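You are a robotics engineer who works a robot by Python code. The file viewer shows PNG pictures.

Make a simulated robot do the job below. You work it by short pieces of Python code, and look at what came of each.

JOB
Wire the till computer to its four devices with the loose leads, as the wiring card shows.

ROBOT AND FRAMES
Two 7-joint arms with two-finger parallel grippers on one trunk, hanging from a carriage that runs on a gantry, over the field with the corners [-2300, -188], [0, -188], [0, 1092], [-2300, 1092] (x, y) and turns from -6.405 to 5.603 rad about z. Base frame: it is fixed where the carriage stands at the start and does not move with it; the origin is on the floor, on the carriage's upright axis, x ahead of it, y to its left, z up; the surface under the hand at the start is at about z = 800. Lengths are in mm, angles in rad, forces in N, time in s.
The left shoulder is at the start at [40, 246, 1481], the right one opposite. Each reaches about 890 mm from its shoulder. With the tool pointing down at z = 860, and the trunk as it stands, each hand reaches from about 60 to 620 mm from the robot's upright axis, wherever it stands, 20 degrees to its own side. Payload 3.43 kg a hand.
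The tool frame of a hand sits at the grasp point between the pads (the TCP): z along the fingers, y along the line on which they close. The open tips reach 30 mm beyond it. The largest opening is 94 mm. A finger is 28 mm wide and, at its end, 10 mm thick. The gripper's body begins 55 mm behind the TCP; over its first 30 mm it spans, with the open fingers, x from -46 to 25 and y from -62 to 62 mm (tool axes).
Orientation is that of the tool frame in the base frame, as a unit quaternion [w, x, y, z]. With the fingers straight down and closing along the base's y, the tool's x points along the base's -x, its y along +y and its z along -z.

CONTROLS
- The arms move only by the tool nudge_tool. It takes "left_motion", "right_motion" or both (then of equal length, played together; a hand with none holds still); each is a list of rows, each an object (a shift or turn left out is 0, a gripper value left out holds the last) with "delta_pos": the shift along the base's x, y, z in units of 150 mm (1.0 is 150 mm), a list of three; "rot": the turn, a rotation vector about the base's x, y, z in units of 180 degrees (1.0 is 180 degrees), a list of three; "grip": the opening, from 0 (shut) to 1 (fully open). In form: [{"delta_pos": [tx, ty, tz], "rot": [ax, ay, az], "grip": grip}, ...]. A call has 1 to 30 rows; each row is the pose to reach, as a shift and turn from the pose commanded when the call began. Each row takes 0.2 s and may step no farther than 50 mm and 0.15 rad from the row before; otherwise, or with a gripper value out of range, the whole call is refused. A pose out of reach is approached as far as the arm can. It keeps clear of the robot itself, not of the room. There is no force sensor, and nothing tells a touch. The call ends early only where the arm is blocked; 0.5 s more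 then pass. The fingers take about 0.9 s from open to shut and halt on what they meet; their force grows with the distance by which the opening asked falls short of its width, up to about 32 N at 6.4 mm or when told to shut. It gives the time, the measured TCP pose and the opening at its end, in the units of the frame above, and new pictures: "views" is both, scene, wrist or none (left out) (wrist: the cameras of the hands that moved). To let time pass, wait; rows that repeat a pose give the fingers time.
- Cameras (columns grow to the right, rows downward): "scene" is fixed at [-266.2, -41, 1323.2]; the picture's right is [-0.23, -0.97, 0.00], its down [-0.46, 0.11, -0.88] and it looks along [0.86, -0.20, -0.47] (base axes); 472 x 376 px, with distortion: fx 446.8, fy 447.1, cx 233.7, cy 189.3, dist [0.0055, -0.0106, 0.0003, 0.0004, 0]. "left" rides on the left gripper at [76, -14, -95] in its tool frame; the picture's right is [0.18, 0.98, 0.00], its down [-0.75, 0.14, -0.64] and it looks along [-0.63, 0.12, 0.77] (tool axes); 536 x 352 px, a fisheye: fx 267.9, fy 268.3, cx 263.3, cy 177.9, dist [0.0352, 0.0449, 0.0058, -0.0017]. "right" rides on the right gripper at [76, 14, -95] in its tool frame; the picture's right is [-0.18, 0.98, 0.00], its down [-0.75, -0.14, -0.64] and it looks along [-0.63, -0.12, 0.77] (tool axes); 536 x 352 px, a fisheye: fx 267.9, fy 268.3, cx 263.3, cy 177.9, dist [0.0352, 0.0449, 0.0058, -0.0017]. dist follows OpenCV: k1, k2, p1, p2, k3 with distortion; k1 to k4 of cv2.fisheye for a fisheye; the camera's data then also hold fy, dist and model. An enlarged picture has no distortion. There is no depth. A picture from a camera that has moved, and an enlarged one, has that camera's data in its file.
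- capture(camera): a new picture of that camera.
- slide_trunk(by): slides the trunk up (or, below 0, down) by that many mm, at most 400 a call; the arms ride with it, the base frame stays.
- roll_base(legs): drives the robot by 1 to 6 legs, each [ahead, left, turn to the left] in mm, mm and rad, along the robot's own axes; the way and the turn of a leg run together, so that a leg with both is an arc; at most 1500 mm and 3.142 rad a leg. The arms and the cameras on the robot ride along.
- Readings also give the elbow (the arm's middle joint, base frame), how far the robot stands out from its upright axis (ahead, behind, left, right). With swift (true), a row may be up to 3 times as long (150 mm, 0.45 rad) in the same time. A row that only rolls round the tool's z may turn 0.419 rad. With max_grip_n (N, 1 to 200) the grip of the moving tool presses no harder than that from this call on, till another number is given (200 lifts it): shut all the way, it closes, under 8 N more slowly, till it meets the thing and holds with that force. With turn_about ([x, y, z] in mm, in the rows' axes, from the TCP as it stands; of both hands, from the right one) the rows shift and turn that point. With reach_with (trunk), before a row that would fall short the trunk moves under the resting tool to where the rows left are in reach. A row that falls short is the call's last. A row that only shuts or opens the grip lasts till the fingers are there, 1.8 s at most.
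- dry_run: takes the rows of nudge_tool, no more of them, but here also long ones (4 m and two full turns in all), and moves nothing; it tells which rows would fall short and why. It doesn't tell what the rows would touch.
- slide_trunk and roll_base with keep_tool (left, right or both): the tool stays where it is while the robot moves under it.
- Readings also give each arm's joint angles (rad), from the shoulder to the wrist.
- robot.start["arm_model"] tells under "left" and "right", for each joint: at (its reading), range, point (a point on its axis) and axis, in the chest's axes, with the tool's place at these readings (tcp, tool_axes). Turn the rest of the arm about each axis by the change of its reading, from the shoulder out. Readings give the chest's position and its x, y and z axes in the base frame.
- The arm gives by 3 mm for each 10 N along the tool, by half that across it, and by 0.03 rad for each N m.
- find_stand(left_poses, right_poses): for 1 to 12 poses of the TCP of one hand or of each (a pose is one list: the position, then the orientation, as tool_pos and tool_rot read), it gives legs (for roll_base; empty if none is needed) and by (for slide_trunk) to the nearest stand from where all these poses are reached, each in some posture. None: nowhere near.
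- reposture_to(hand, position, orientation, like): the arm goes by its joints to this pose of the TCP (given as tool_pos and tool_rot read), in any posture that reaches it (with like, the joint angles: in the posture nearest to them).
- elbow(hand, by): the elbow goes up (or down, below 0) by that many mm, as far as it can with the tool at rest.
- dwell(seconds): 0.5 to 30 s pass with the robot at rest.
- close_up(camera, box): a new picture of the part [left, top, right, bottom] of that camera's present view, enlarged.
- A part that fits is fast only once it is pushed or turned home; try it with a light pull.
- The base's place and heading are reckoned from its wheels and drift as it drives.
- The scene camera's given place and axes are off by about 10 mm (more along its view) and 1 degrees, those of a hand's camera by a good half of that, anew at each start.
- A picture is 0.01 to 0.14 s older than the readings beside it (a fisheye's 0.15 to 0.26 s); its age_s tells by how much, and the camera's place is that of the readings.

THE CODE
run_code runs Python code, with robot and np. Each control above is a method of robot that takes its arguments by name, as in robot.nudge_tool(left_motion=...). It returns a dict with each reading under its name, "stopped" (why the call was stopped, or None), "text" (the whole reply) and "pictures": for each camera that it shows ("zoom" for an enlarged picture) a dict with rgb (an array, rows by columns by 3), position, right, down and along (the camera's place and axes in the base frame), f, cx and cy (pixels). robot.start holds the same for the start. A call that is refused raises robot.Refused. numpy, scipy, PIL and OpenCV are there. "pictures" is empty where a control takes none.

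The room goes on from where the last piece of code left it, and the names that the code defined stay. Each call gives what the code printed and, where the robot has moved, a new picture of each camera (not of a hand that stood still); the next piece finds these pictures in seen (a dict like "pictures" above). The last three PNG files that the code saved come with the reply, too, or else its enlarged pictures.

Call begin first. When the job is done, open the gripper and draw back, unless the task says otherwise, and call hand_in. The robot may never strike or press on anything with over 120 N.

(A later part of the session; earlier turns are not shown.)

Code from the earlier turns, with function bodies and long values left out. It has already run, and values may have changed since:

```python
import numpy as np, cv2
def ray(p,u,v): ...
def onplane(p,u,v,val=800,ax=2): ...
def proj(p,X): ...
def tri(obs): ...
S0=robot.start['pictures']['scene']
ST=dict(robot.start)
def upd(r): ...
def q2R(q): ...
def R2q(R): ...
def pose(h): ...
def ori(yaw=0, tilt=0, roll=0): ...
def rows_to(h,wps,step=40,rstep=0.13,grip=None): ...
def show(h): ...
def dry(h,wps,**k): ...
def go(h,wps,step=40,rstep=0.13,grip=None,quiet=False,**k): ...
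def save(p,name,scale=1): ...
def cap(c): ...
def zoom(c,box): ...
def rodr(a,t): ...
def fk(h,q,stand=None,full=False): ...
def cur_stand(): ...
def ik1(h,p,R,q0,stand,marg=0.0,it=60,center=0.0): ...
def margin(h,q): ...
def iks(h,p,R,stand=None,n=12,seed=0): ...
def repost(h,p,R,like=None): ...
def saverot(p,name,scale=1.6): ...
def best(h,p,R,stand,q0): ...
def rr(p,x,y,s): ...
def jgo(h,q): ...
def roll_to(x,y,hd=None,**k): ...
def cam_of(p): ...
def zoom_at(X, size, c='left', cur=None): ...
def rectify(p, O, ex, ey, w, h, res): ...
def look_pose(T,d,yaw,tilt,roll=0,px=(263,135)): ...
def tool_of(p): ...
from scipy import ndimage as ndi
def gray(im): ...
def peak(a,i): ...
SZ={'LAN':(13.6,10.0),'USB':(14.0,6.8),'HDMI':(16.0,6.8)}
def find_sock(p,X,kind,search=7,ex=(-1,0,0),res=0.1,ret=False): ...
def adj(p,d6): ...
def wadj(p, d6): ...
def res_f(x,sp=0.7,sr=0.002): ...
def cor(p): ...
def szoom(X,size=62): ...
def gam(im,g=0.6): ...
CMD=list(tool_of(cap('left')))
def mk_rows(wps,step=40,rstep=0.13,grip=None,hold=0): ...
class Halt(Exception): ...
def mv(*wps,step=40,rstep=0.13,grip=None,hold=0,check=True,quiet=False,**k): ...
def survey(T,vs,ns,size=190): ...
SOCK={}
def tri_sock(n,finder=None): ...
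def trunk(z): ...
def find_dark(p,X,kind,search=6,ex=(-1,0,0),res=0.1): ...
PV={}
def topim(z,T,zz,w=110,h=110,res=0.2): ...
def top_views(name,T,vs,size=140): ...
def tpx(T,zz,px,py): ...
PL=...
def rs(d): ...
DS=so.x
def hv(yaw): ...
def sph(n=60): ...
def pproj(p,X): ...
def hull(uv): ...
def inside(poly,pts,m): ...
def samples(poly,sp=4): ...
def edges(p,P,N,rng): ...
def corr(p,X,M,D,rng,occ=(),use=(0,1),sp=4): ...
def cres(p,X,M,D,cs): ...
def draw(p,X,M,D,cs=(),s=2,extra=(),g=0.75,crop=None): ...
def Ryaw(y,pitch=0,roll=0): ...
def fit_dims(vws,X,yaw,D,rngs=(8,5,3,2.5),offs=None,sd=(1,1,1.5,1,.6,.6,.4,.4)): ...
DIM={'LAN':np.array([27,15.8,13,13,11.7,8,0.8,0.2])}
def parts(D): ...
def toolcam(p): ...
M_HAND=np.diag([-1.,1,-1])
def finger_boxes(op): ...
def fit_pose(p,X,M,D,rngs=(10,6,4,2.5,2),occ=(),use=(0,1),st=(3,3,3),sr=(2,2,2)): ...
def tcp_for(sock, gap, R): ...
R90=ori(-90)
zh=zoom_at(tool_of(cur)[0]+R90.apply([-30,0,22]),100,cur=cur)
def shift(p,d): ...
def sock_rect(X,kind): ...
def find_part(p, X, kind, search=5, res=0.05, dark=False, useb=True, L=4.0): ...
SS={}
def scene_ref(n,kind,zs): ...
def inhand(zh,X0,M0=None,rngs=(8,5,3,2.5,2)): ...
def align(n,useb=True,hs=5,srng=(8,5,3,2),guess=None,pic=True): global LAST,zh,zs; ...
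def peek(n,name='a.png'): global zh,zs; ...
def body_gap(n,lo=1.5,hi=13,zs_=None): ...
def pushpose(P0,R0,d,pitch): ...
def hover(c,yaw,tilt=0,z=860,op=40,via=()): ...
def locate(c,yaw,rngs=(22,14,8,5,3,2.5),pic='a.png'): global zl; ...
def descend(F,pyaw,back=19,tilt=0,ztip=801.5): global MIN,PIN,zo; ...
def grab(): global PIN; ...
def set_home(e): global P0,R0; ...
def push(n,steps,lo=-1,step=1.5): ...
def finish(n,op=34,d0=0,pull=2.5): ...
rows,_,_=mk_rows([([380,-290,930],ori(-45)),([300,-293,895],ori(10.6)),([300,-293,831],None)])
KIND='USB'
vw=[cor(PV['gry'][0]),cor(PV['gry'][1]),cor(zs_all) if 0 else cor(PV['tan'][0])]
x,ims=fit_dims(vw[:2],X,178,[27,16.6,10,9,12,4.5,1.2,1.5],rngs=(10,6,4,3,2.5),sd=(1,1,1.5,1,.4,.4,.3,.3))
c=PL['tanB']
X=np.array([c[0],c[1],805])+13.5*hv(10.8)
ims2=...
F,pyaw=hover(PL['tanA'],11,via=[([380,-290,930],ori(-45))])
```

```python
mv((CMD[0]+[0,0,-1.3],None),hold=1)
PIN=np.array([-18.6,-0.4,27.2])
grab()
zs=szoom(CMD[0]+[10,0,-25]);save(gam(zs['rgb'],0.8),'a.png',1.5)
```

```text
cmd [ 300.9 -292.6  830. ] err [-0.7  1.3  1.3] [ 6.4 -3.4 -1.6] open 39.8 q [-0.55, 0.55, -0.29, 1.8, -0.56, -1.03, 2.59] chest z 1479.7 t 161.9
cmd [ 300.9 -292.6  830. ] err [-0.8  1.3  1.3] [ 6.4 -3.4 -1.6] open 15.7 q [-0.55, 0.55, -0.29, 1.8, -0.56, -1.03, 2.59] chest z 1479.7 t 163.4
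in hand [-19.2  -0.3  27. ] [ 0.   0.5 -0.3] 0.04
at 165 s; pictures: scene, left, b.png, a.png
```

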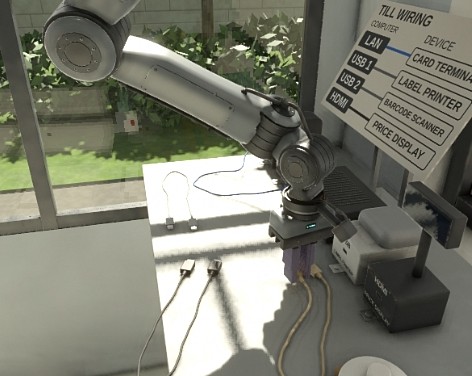

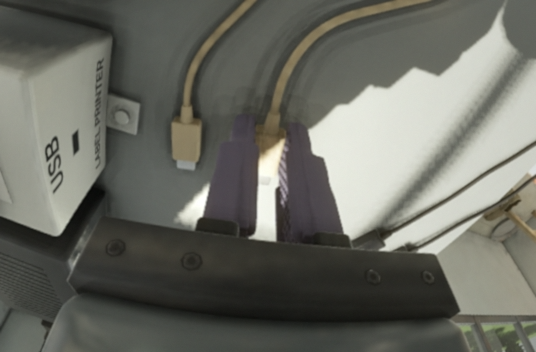

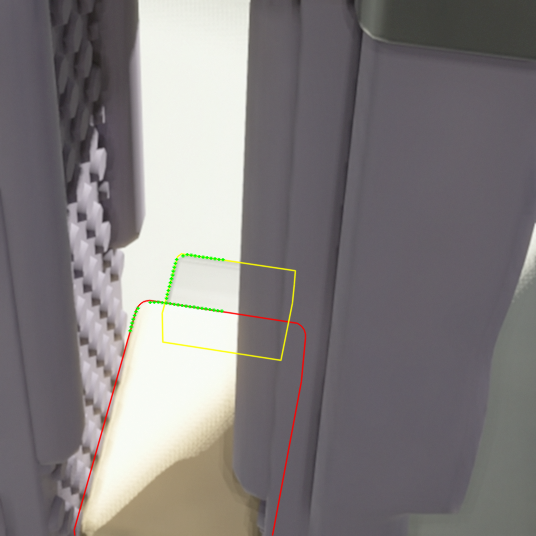

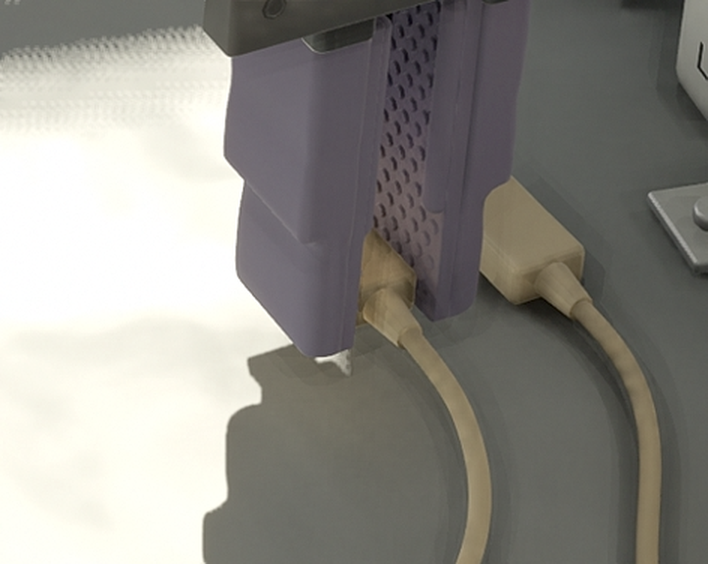

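```python
mv((CMD[0]+[0,0,40],None),([400,-290,895],ori(-40)),([521,-318,890],R90),(tcp_for('U1',13,R90)+[2,-1.5,-1],R90),step=25,rstep=0.1,hold=2)
align('U1',hs=7,srng=(12,8,5,3,2))
```

```text
cmd [ 524.1 -350.4  865.4] err [-0.3  1.4  2.8] [-1.4 -1.4  2.8] open 15.8 q [-0.24, 0.91, -0.21, 1.49, -1.0, -0.6, 1.07] chest z 1479.5 t 169.7
scene ref U1 [-1.4  0.   0.6] [13.9  6.4] 11.9
in hand [-19.2  -0.1  27.2] [0.  1.9 0.1] | frame shift [-1.1  0.9  1.3] h 6.27 axis [0.004, -0.999, -0.032]
tip-socket hand [0.26, 13.18, 2.47] scene [0.27, 13.18, 1.57]
at 170 s; pictures: scene, left, a.png
```

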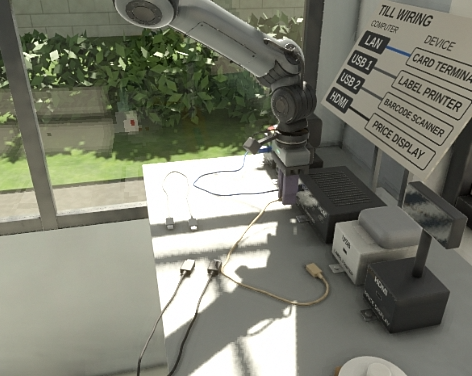

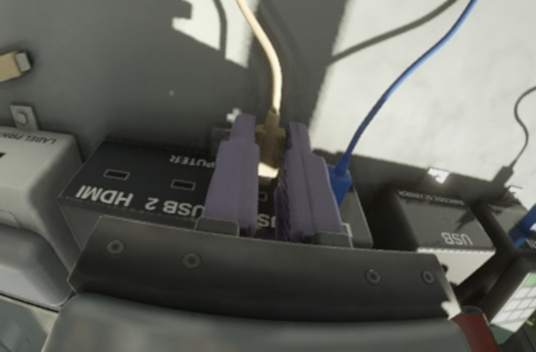

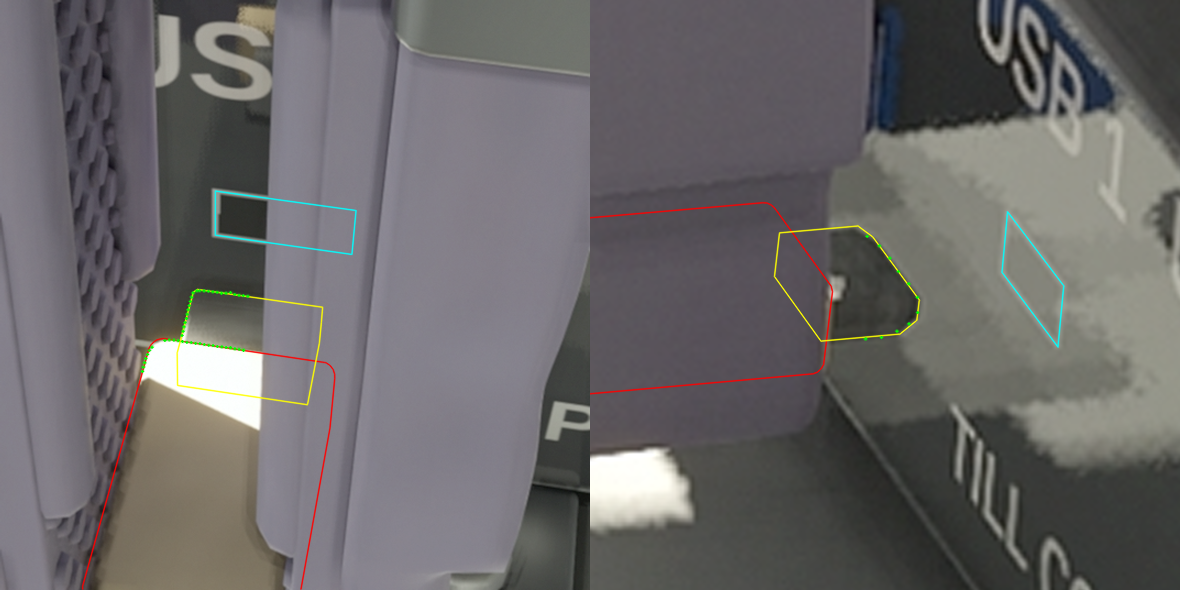

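```python
def inhand(zh,X0,M0=None,rngs=(8,5,3,2.5,2)):
    D=DIM[KIND];W=D[1]
    occ=[(b,(0,)) for b in finger_boxes(W)]+[(np.array([[x,y,zz] for x in(-14,14) for y in(-W/2+2.6,-W/2-10) for zz in(-40,14)]),(0,1))]
    return fit_pose(toolcam(zh),X0,M_HAND if M0 is None else M0,D,rngs=rngs,occ=occ,st=(.7,1,.7),sr=(.08,.15,.15))
def sview(n,s=5,name='b.png',g=0.7):
    ps=shift(adj(zs,DS),SS[n]);u,v=pproj(ps,np.array([SOCK[n]+[0,7,0]]))[0]
    save(gam(cv2.getRectSubPix(cv2.resize(zs['rgb'],None,fx=s,fy=s,interpolation=cv2.INTER_CUBIC),(560,380),(float(u*s),float(v*s))),g),name)
mv((CMD[0]+[-0.2,-8.5,-1.8],None),step=4,hold=2)
align('U1',hs=3,useb=False,srng=(6,4,3,2));sview('U1')
```

```text
cmd [ 523.9 -358.9  863.6] err [-1.1  2.2  0.4] [-2.8 -2.8  2.8] open 15.8 q [-0.21, 0.89, -0.22, 1.47, -1.01, -0.61, 1.06] chest z 1479.5 t 170.7
in hand [-19.3  -0.1  27.2] [ 0.   0.1 -0.1] | frame shift [-0.6  1.1  1.4] h 6.3 axis [0.0, -1.0, 0.001]
tip-socket hand [0.3, 5.5, 0.09] scene [0.32, 5.5, -0.85]
at 171 s; pictures: scene, left, a.png, b.png
```

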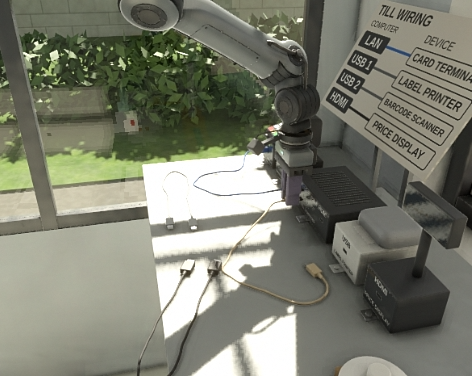

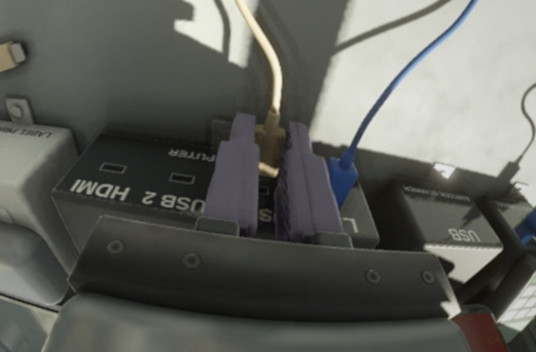

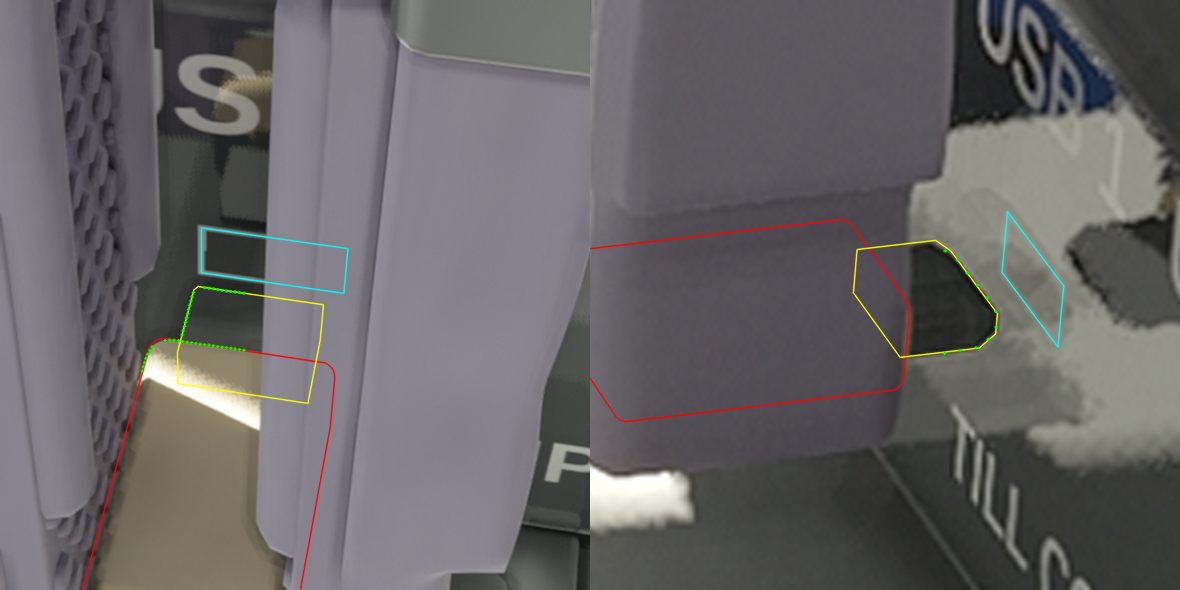

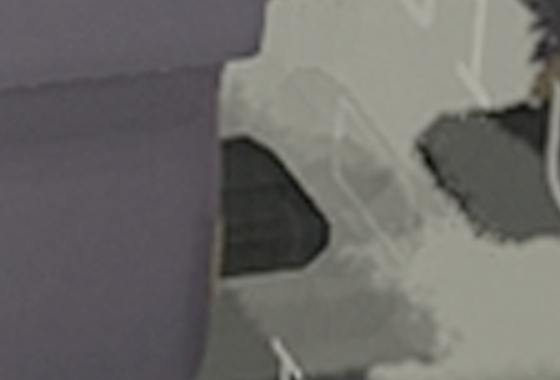

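```python
set_home([0.25,5.5,-0.55])
push('U1',[(-6,0)])
```

```text
cmd [ 523.7 -367.4  864.2] err [0.1 3.5 0.9] [ 0.  -2.8  2.8] open 15.8 q [-0.18, 0.88, -0.23, 1.45, -1.03, -0.62, 1.06] chest z 1479.6 t 172.4
in hand [-19.2  -0.2  27.1] [ 0.   1.8 -0. ]
d -6 gap [(0.6, 3.2), (7.3, 2.9), (6.6, 1.9)]
at 172 s; pictures: scene, left, a.png
```

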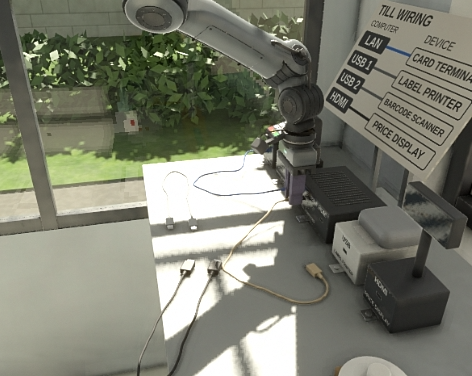

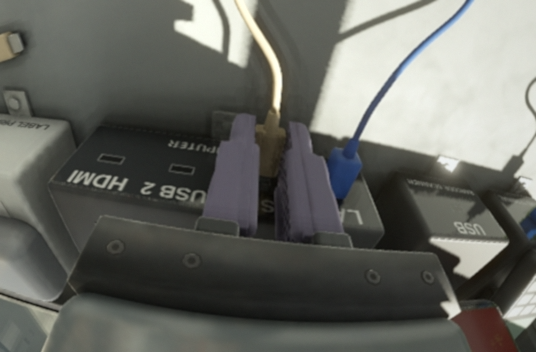

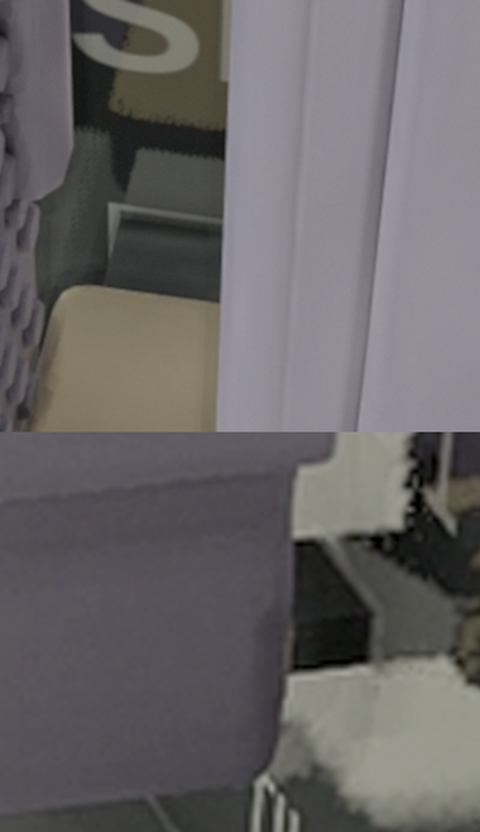

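```python
push('U1',[(0,-0.005),(4.5,-0.011)],step=1.2)
```

```text
cmd [ 523.7 -373.3  864.1] err [0.  5.5 1.1] [ 5.   2.8 -2.8] open 15.7 q [-0.17, 0.88, -0.23, 1.44, -1.03, -0.62, 1.06] chest z 1479.5 t 174.0
in hand [-19.3  -0.2  26.8] [ 0.  -1.9 -0.2]
d 0 gap [(0.45, 4.3), (4.7, 2.0), (7.05, 1.1)]
cmd [ 523.7 -377.6  863.9] err [-0.9  6.3  1.4] [ 9.6 -1.4 -5.6] open 15.7 q [-0.15, 0.87, -0.24, 1.44, -1.04, -0.63, 1.06] chest z 1479.5 t 175.3
in hand [-19.2  -0.4  27. ] [ 0.  0. -1.]
d 4.5 gap [(0.5, 1.9), (-0.25, 1.7), (1.1, 1.0)]
at 175 s; pictures: scene, left, a.png
```

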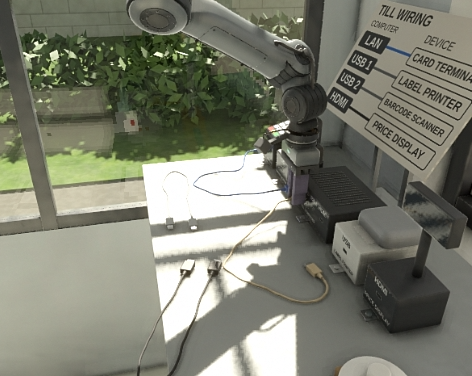

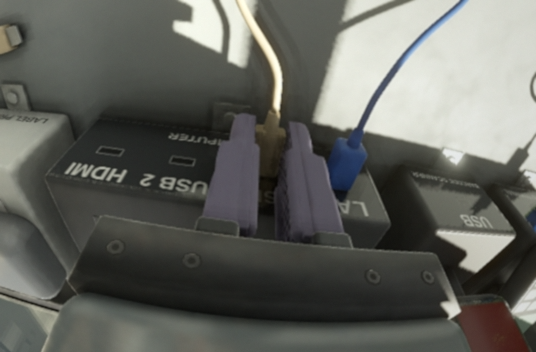

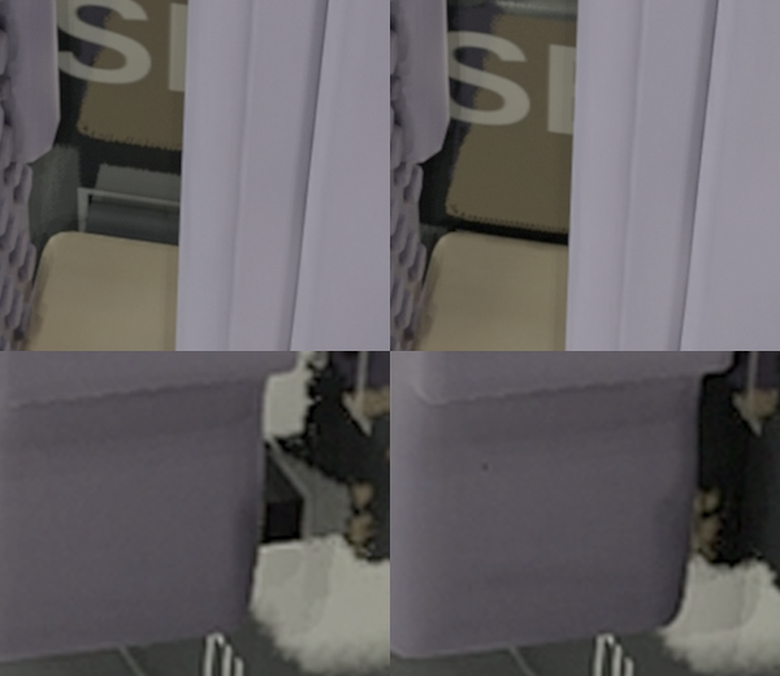

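```python
push('U1',[(8,-0.015)],step=1.2)
import shutil;shutil.copy('a.png','b.png')
finish('U1',op=30,d0=-0.3,pull=2)
```

```text
cmd [ 523.7 -381.   863.9] err [-1.4  9.9  3.6] [16.4 -1.5 -5.6] open 15.7 q [-0.15, 0.87, -0.24, 1.43, -1.04, -0.63, 1.06] chest z 1479.5 t 176.4
in hand [-19.1  -0.4  27.1] [ 0.   0.  -1.4]
d 8 gap [(0.75, 1.2), (-0.4, 1.1), (0.1, 0.9)]
cmd [ 523.7 -371.2  864.2] err [-1.5  0.3  3.3] [-6.8  0.  -2.8] open 15.7 q [-0.16, 0.87, -0.23, 1.44, -1.03, -0.62, 1.06] chest z 1479.7 t 178.5
in hand [-19.2  -0.4  27.1] [ 0.   0.  -1.4]
pull gap [(0.7, 1.3), (0.0, 0.8), (1.45, 0.8)]
cmd [ 523.7 -373.1  864.2] err [-1.5  2.2  3.3] [-1.4 -1.4 -2.8] open 15.7 q [-0.16, 0.87, -0.24, 1.44, -1.03, -0.62, 1.06] chest z 1479.7 t 179.0
cmd [ 523.7 -348.1  919.2] err [-0.5  2.4  0. ] [-1.4 -1.4 -2.8] open 29.8 q [-0.33, 1.0, -0.1, 1.66, -1.13, -0.58, 1.23] chest z 1479.7 t 181.8
released gap [(-0.25, 2.2), (-0.8, 1.5), (0.95, 1.1)]
at 182 s; pictures: scene, left, b.png, a.png
```

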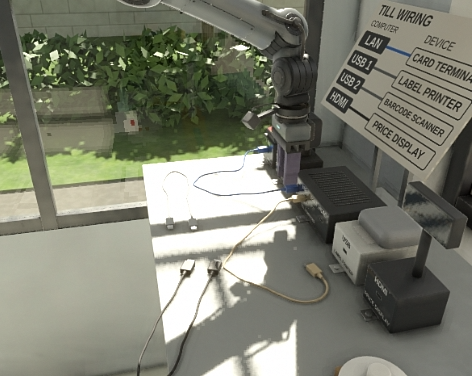

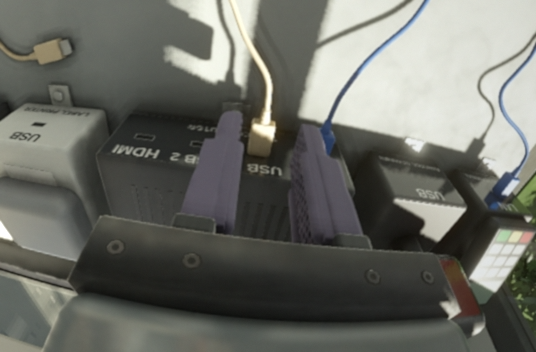

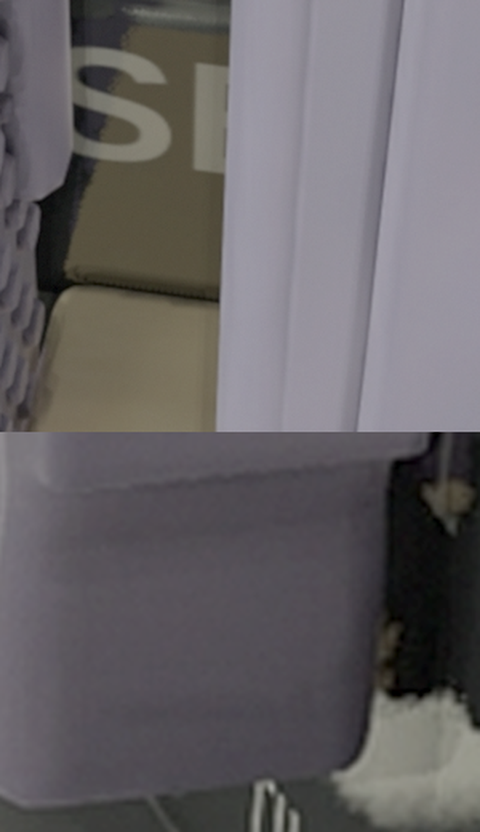

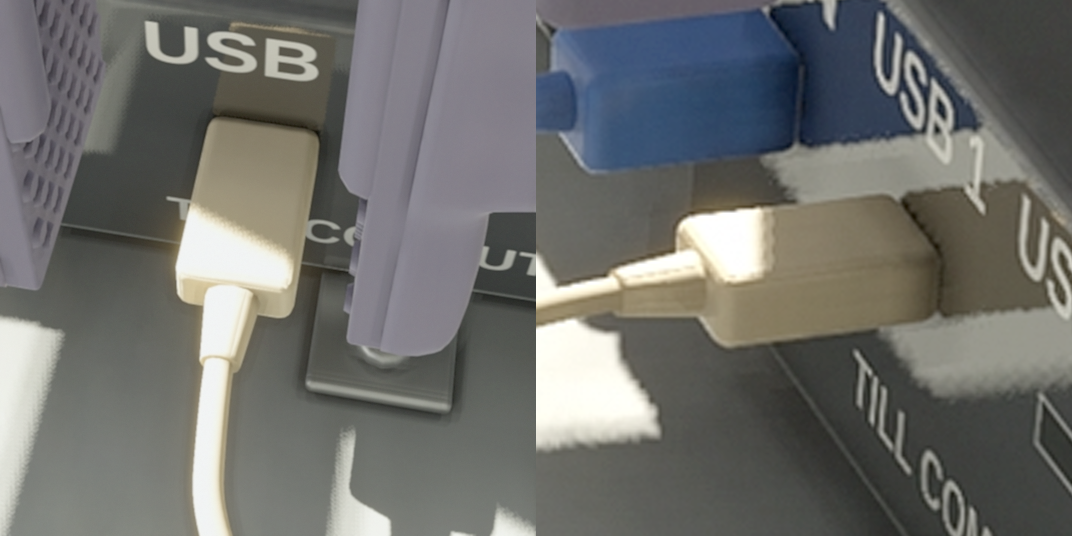

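```python
def overview(T,d=330,yaw=-90,tilt=-10,name='a.png',w=420,h=420,res=0.5,via=()):
    p,R=look_pose(T,d,yaw,tilt,px=(263,70))
    mv(*via,(p,R),grip=1,hold=2)
    cur=cap('left');z=zoom('left',[110,0,420,200]);
    im=rectify(cor(z),[T[0],T[1],805],[0,-1,0],[1,0,0],w,h,res);im2=rectify(cor(cur),[T[0],T[1],805],[0,-1,0],[1,0,0],w,h,res)
    m=(im.sum(2)==0);m=ndi.binary_dilation(m,iterations=3);im[m]=im2[m];im=gam(im,0.75).copy();ny,nx=im.shape[:2]
    for xx in range(int(T[0]-h/2)//50*50+50,int(T[0]+h/2),50):
        yy=int((ny-1)/2-(xx-T[0])/res);cv2.line(im,(0,yy),(12,yy),(255,0,0),1);cv2.putText(im,str(xx),(14,yy+4),0,0.4,(255,0,0),1)
    for y_ in range(int(T[1]-w/2)//50*50+50,int(T[1]+w/2),50):
        xx=int((nx-1)/2-(y_-T[1])/res);cv2.line(im,(xx,0),(xx,12),(255,0,0),1);cv2.putText(im,str(y_),(xx-16,24),0,0.4,(255,0,0),1)
    save(im,name);return cur,z
cur,z=overview([370,-200,805],d=290,yaw=-60,via=[([480,-300,950],None)])
```

```text
cmd [ 377.7 -217.7  985.1] err [-0.1  1.7 -1.6] [ 1.5 -6.6 -1.9] open 94.0 q [-0.8, 1.14, -0.0, 2.24, -1.21, -0.64, 2.26] chest z 1479.2 t 183.8
at 184 s; pictures: scene, left, a.png
```

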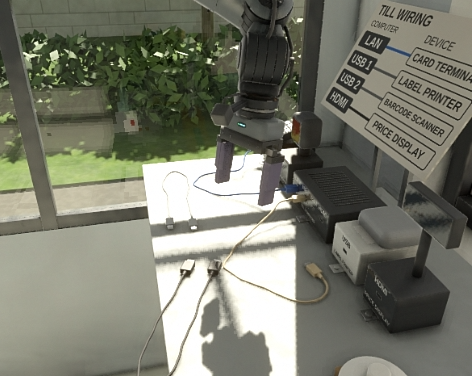

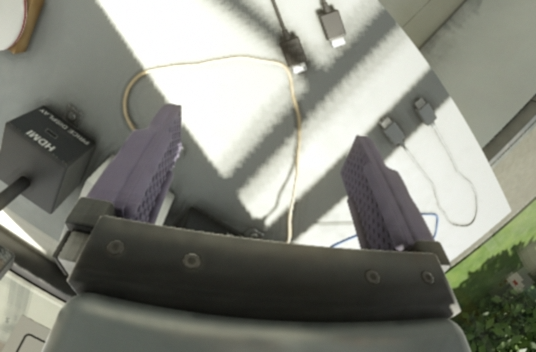

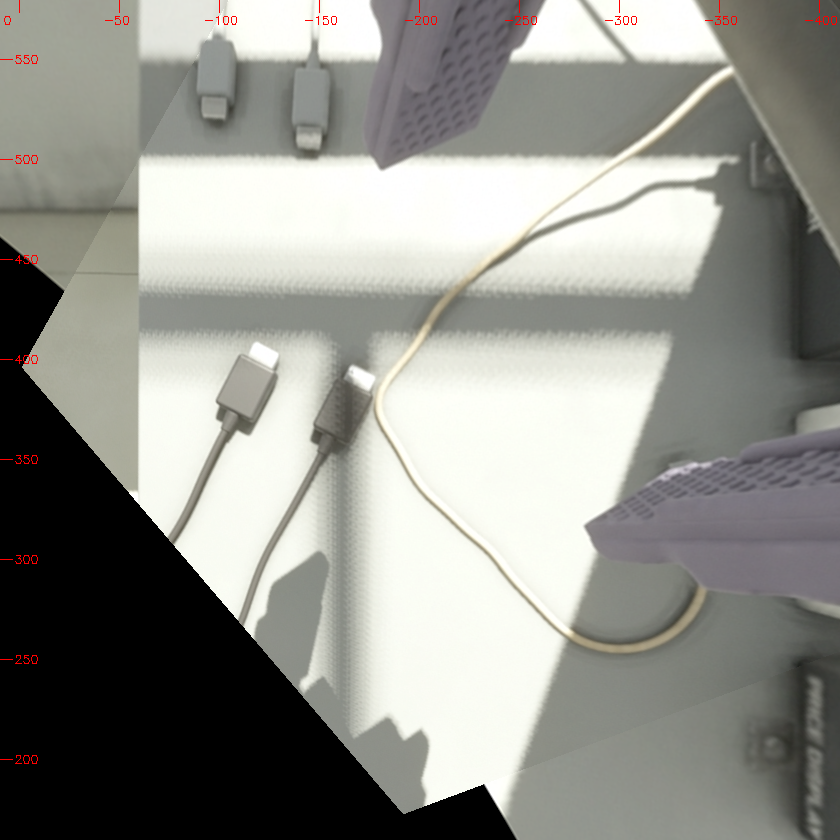

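```python
KIND='HDMI'
c=PL['blkA'];X=np.array([c[0],c[1],805])+13.5*hv(-25)
x,ims=fit_dims([cor(PV['blk'][0]),cor(PV['blk'][1])],X,-25,[27.2,18.6,10,9,13.9,4.5,1.2,1.5],rngs=(16,10,6,4,3,2.5),sd=(1,1,1.5,1,.4,.4,.3,.3),offs=[0,0,0,1.5,0,0])
DIM['HDMI']=x[1:9].copy()
save(np.hstack(ims),'b.png')
F,pyaw=hover([373.5,-162,810],-25,op=30,via=[([370,-170,930],ori(-35))])
```

```text
yaw -26.86 D [27.26, 20.28, 11.39, 8.55, 13.08, 5.06, 1.44, 1.7] offs [[-0.1, -0.1, 2.5], [1.2, -0.5, -0.4]] mad 0.23
cmd [ 368.5 -159.7  860. ] err [-1.8  1.3  0.4] [ 0.   0.  -7.1] open 29.8 q [-1.0, 0.73, -0.06, 1.94, -0.43, -0.75, 1.88] chest z 1477.8 t 186.3
front [ 386.1 -167.4  802.6] yaw -25.32 x [ 0.1  0.4 -3.1 -9.9 -7.7 -0.3] mad 0.84 tp-CMD [-2.8  1.3  0.7] n [129, 39]
at 186 s; pictures: scene, left, b.png, a.png
```

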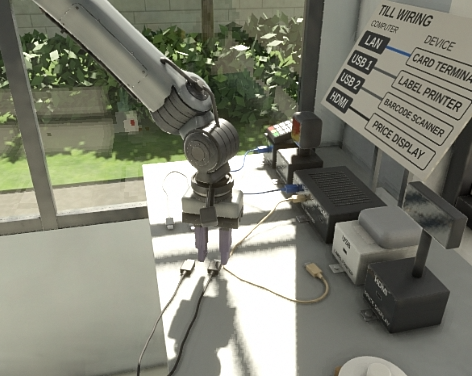

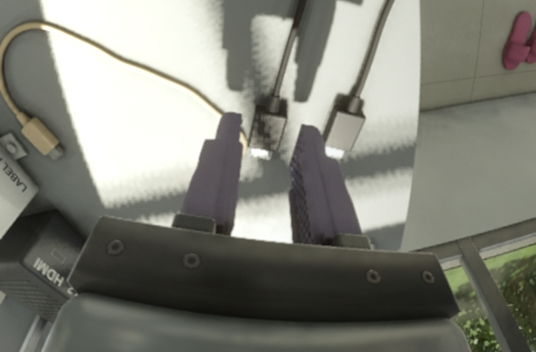

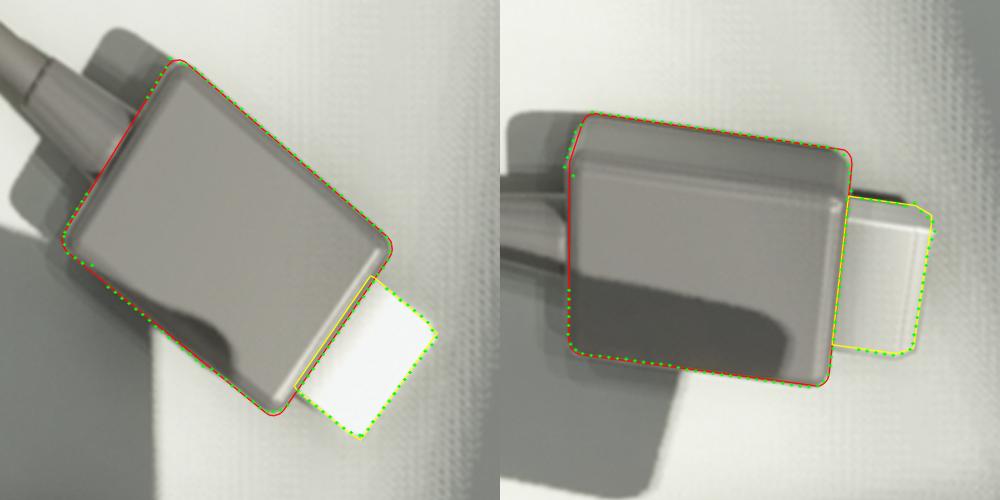

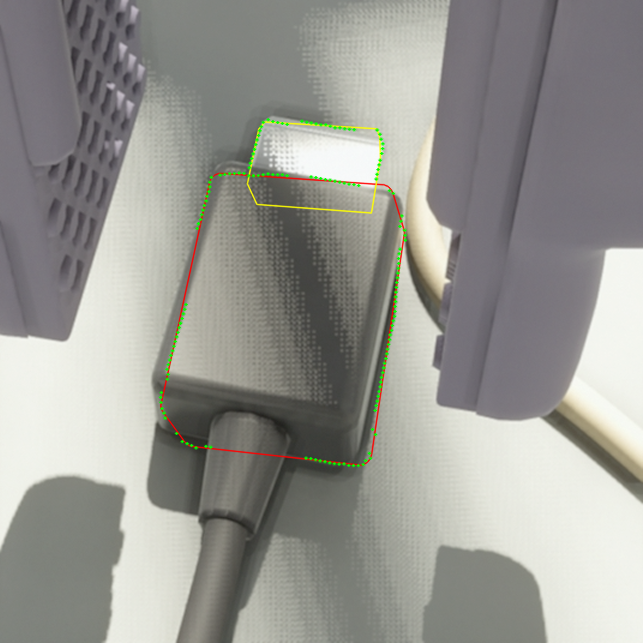

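```python
X=np.array([373.5,-161.5,805.7])+13.5*hv(-25)
x,ims=fit_dims([cor(zl),cor(PV['blk'][0]),cor(PV['blk'][1])],X,-25,[27.3,20.5,11,9,13.9,4.5,1.2,1.5],rngs=(10,6,4,3,2.5),sd=(1,1,1.5,.5,.3,.3,.3,.3),offs=[-1,1.2,0,0,1,0,1.5,0,0])
save(np.hstack(ims),'b.png')
```

```text
yaw -28.01 D [27.07, 20.61, 10.69, 9.05, 11.95, 7.17, 3.1, 1.67] offs [[-0.9, -0.2, -1.3], [-0.4, 0.2, -1.1], [0.9, 0.6, 0.7]] mad 0.34
at 186 s; pictures: b.png
```

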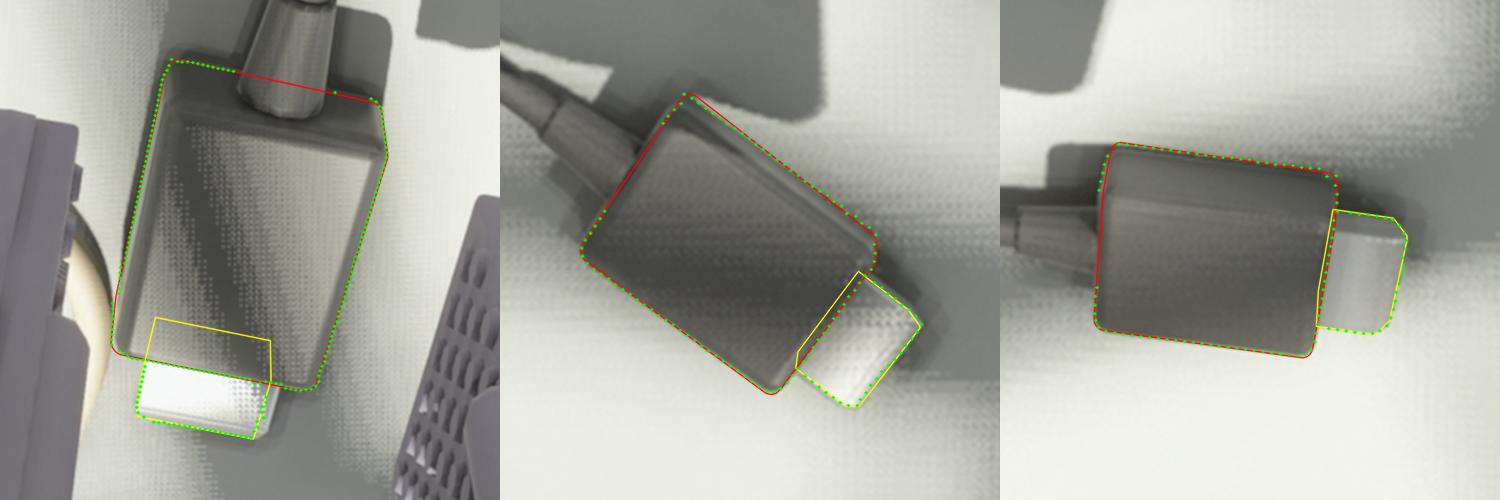

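```python
DIM['HDMI']=np.array([27.1,20.3,10.7,9,13.85,4.5,1.2,1.5]);D=DIM['HDMI']
F,M,cs,x_,mad=fit_pose(cor(zl),X+x[9:12],Ryaw(-28),D,rngs=(5,3,2.5),use=(0,),st=(8,8,.7),sr=(.2,.2,8));pyaw=-28+x_[5];print(F,x_,mad,pyaw)
F=F-np.array([-2.2,1.3,0])
g=F-19*hv(pyaw);R=ori(pyaw);gb=g-18*hv(pyaw)
mv(([gb[0],gb[1],850],R),([gb[0],gb[1],831],None),step=8,hold=1)
cur=cap('left');za=zoom_at(F-15*hv(pyaw),130,cur=cur)
MIN=M_HAND
Xo,Mo,cs,x_,mad=fit_pose(toolcam(za),np.array([-37,0,26.5]),MIN,D,rngs=(12,8,5,3,2),use=(0,),st=(3,3,1.5),sr=(.3,.3,3));print(Xo,x_,mad)
zs=szoom(F-15*hv(pyaw))
save(np.hstack([draw(toolcam(za),Xo,Mo,D,cs,s=1)[::-1,::-1],cv2.resize(gam(zs['rgb'],0.8),(673,536))]),'b.png')
```

```text
[ 384.2 -166.8  805.5] [-0.8  0.2  1.1 -0.   0.   1.3] 0.28354129697976305 -26.690769518957897
cmd [ 353.3 -151.5  831. ] err [-1.3  1.1 -0.4] [ 0.   0.  -2.3] open 29.8 q [-0.95, 0.69, -0.16, 1.85, -0.33, -0.74, 1.77] chest z 1477.8 t 188.0
[-37.6  -0.6  27.1] [ 0.6 -0.6 -0.6  0.3  0.2 -0.1] 0.5
at 188 s; pictures: scene, left, b.png
```

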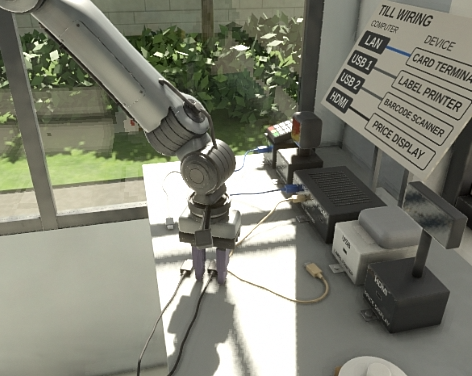

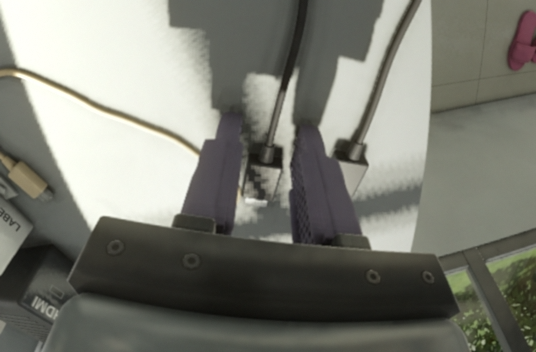

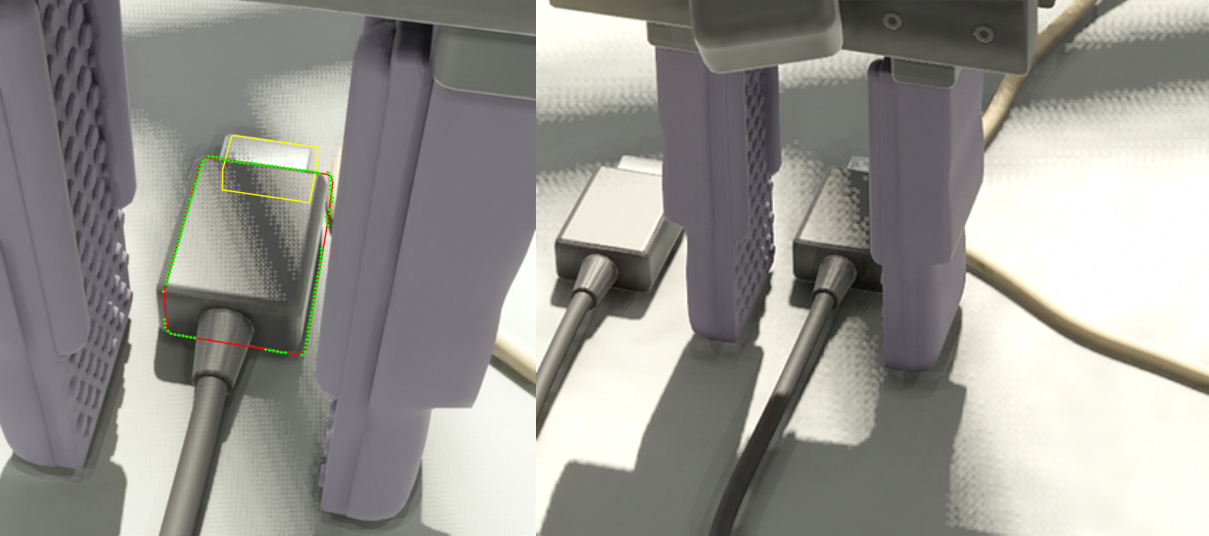

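```python
mv((CMD[0]+17*hv(pyaw)+[0,0,-0.3],None),step=3,hold=2)
cur=cap('left');za=zoom_at(F-15*hv(pyaw),130,cur=cur)
PIN=np.array([-20.5,-0.3,26.3])
grab()
zs=szoom(CMD[0]+[10,0,-30]);save(np.hstack([za['rgb'][::-1,::-1],cv2.resize(gam(zs['rgb'],0.8),(673,536))]),'a.png')
```

```text
cmd [ 368.5 -159.2  830.7] err [-0.9  1.1  0.1] [ 0.   0.  -2.3] open 29.8 q [-0.93, 0.7, -0.12, 1.84, -0.39, -0.72, 1.8] chest z 1477.8 t 189.7
cmd [ 368.5 -159.2  830.7] err [-0.9  1.   0.1] [ 0.   0.  -2.3] open 19.8 q [-0.93, 0.7, -0.12, 1.84, -0.39, -0.72, 1.8] chest z 1477.8 t 191.0
in hand [-20.3  -0.6  26.3] [-0.  -0.  -0.7] 0.44
at 192 s; pictures: scene, left, b.png, a.png
```

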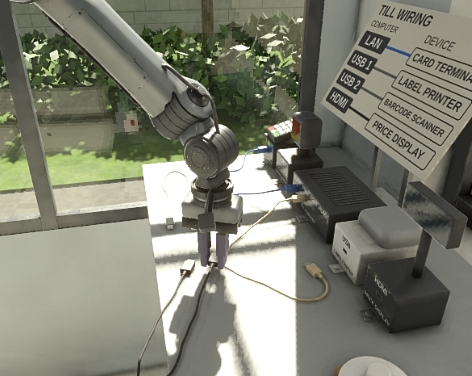

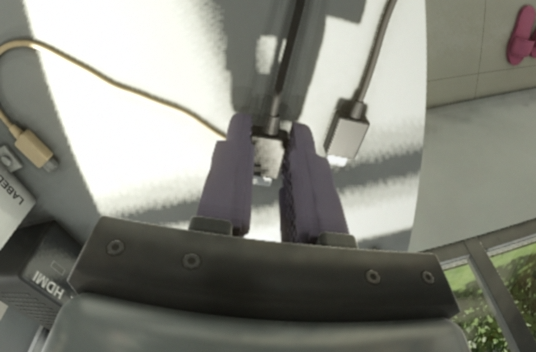

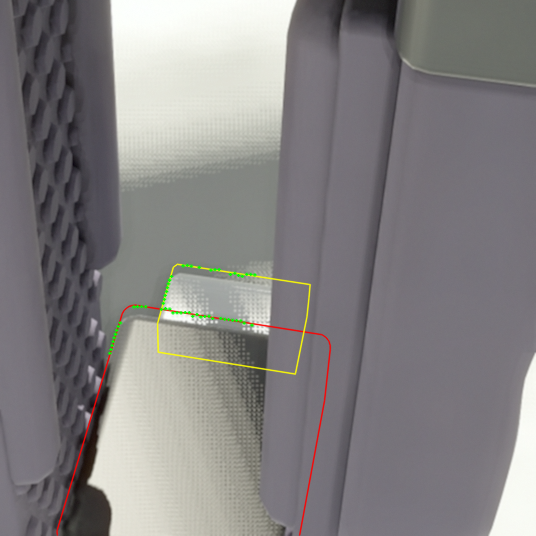

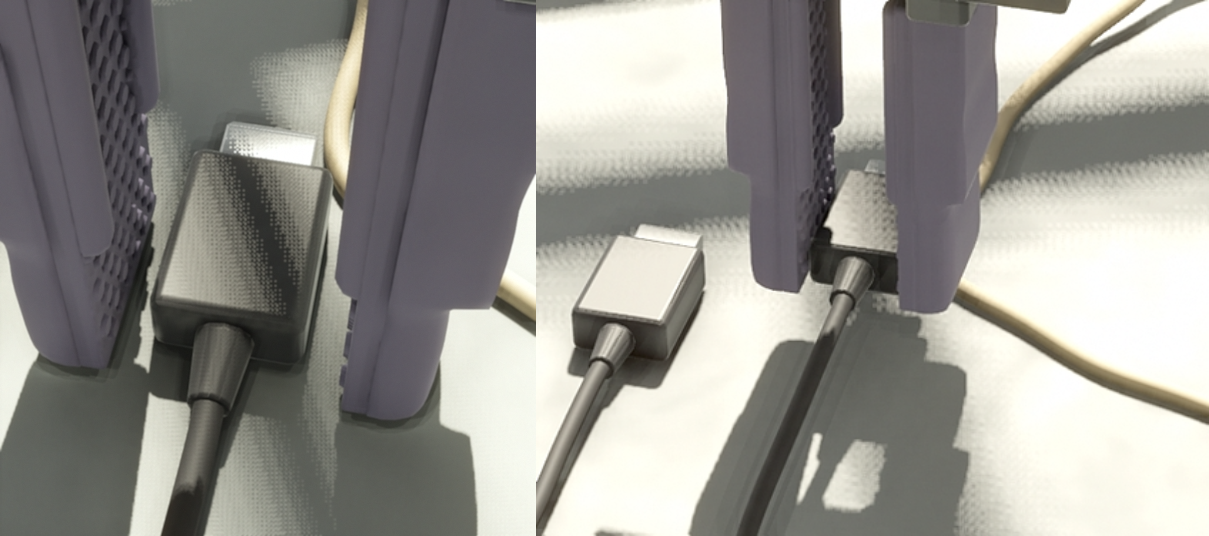

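```python
Sc=adj(S0,DS)
print('head',onplane(Sc,458,217,152,0),onplane(Sc,452,250,152,0),onplane(Sc,410,182,256,0),onplane(Sc,406,207,256,0))
PIN=np.array([-19.2,-0.3,26.3])
mv((CMD[0]+[0,0,40],None),([290,-235,895],ori(-60)),([206,-310,888],R90),(tcp_for('DISP',15,R90)+[1.5,-1.5,-1],R90),step=25,rstep=0.1,hold=2)
print(ST['left_elbow'],fk('left',ST['left_joint angles'],None,True)[2][4:6])
align('DISP',hs=7,srng=(12,8,5,3,2))
```

```text
head [ 152.  -446.8 1008.8] [ 152.  -452.6  954.4] [ 256.  -442.1 1008.2] [ 256.  -444.7  963.8]
cmd [ 205.6 -348.1  865.1] err [-1.6  1.3  0.2] [-4.2 -4.2 -0. ] open 19.8 q [-0.29, 0.51, -0.58, 1.85, -0.76, -1.23, 1.22] chest z 1479.9 t 195.8
[381.3, -76.6, 1177.8] [[ 273.4 -320.7 1083.3]
 [ 204.3 -346.  1057.3]]
scene ref DISP [ 0.5  0.  -0.1] [16.   6.3] 39.2
in hand [-19.1  -0.5  26.4] [-0.   1.1 -0.1] | frame shift [ 0.9  0.1 -0.4] h 6.17 axis [-0.003, -1.0, -0.017]
tip-socket hand [0.04, 13.44, -1.35] scene [0.04, 13.44, -2.93]
at 196 s; pictures: scene, left, a.png
```

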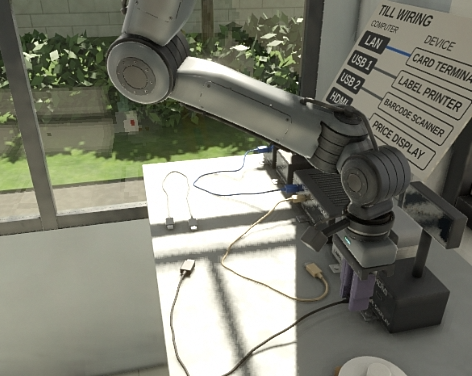

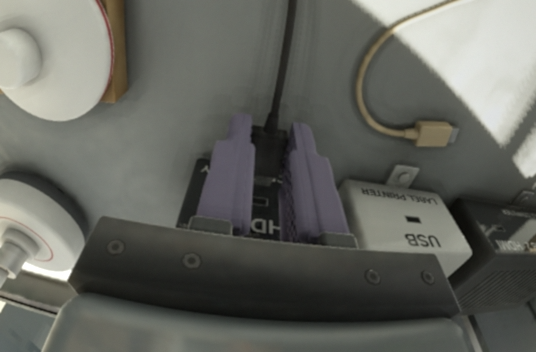

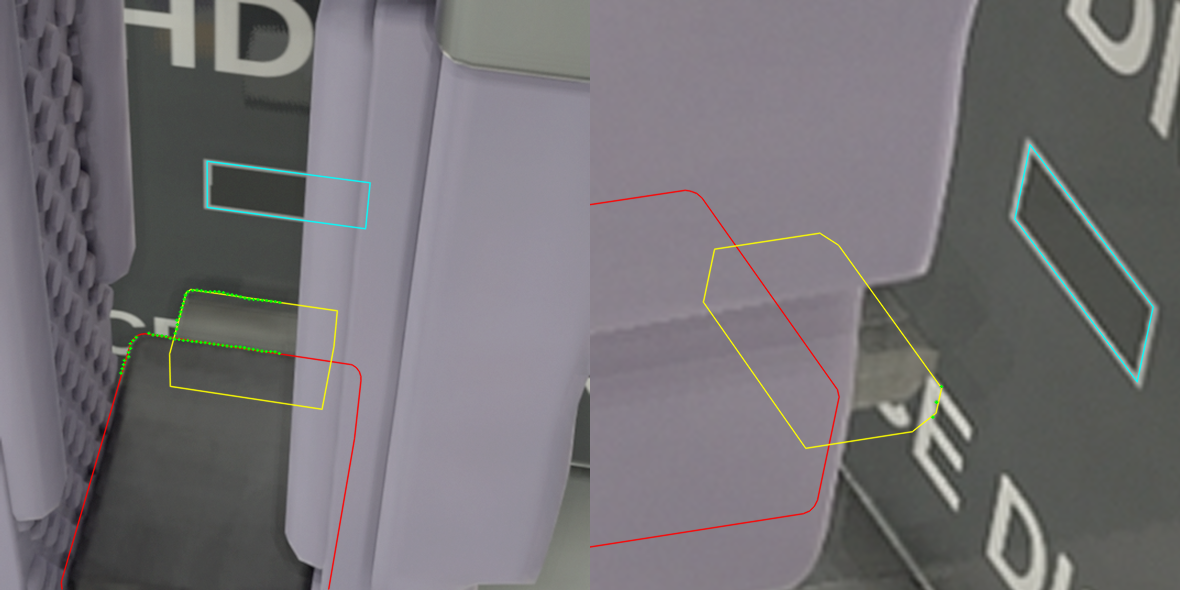

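```python
def side(n,e,s=5,name='b.png',g=0.6):
    D=DIM[KIND];Lt,Wt,Ht,ch,cl=D[3:]
    ps=shift(adj(zs,DS),SS[n]);u,v=pproj(ps,np.array([SOCK[n]+[-3,5,0]]))[0];u=round(u);v=round(v)
    im=gam(cv2.resize(zs['rgb'],None,fx=s,fy=s,interpolation=cv2.INTER_CUBIC),g);raw=im.copy()
    T=lambda X:np.round(((pproj(ps,np.array(X))+.5)*s-.5)*16).astype(np.int32)
    C=SOCK[n]+np.array(e)
    pr=[(Lt,Ht/2),(cl,Ht/2),(0,Ht/2-ch),(0,-Ht/2+ch),(cl,-Ht/2),(Lt,-Ht/2)]
    cv2.polylines(im,[T([C+[-Wt/2,a,b] for a,b in pr])],False,(255,255,0),1,cv2.LINE_AA,4)
    cv2.polylines(im,[T([C+[-Wt/2,0,Ht/2-ch],C+[Wt/2,0,Ht/2-ch],C+[Wt/2,cl,Ht/2],C+[Wt/2,Lt,Ht/2]])],False,(255,128,0),1,cv2.LINE_AA,4)
    cv2.polylines(im,[T(sock_rect(SOCK[n],KIND))],True,(0,255,255),1,cv2.LINE_AA,4)
    cr=lambda a:a[max(0,v*s-200):v*s+200,max(0,u*s-230):u*s+230]
    J=np.array([pproj(ps,np.array([C+d]))[0]-pproj(ps,np.array([C]))[0] for d in np.eye(3)])*s;print('px per mm x,y,z',J.tolist() and np.round(J,1).tolist())
    save(np.hstack([cr(raw),cr(im)]),name)
def handonly(n,gap,useb=False,hs=4):
    global zh,zs
    D=DIM[KIND];cur=cap('left');tp,TR=tool_of(cur)
    zh=zoom_at(tp+TR.apply(PIN+[-6,0,-6]),90,cur=cur);zs=szoom(SOCK[n]+[0,20,0])
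    Xh,Mh,cs,x,mad=inhand(zh,PIN,MIN,rngs=(4,3,2));Mw=TR.as_matrix()@Mh
    C,hh=find_part(cor(zh),SOCK[n],KIND,search=hs,dark=(n=='PRN'),useb=useb);dc=SOCK[n]-C
    d=SOCK[n]+[SZ[KIND][0]/2,0,0]-(cor(zh)['position']+dc);d=d/d[1]
    tip=tp+TR.apply(Xh)+dc+Mw[:,0]*D[3]-SOCK[n];k=gap-tip[1];tip=tip+d*k;dc=dc+d*k
    print('in hand',Xh,x[3:],'tip-socket at that gap',np.round(tip,2).tolist(),'per mm of gap',np.round(d,2).tolist())
    im=draw(shift(cor(zh),dc),tp+TR.apply(Xh)+dc,Mw,D,cs,s=1.1,extra=[sock_rect(SOCK[n],KIND)])[::-1,::-1]
    save(np.hstack([gam(cv2.resize(zh['rgb'],im.shape[:2]),0.6)[::-1,::-1][100:480,100:420],im[100:480,100:420]]),'a.png',1.3);return tip
mv((CMD[0]+[0,-9,0.2],None),step=4,hold=2)
e=handonly('DISP',5.0);side('DISP',[e[0],5,0])
```

```text
cmd [ 205.6 -357.1  865.3] err [0.4 1.  1.5] [-4.2 -4.2  1.4] open 19.8 q [-0.27, 0.49, -0.57, 1.84, -0.79, -1.24, 1.24] chest z 1479.9 t 196.9
in hand [-19.   -0.6  26.3] [-0.  -1.1  1.1] tip-socket at that gap [-0.01, 5.0, 0.15] per mm of gap [-0.21, 1.0, 1.11]
px per mm x,y,z [[-9.7, -13.0], [-17.6, 3.0], [3.0, -14.8]]
at 197 s; pictures: scene, left, a.png, b.png
```

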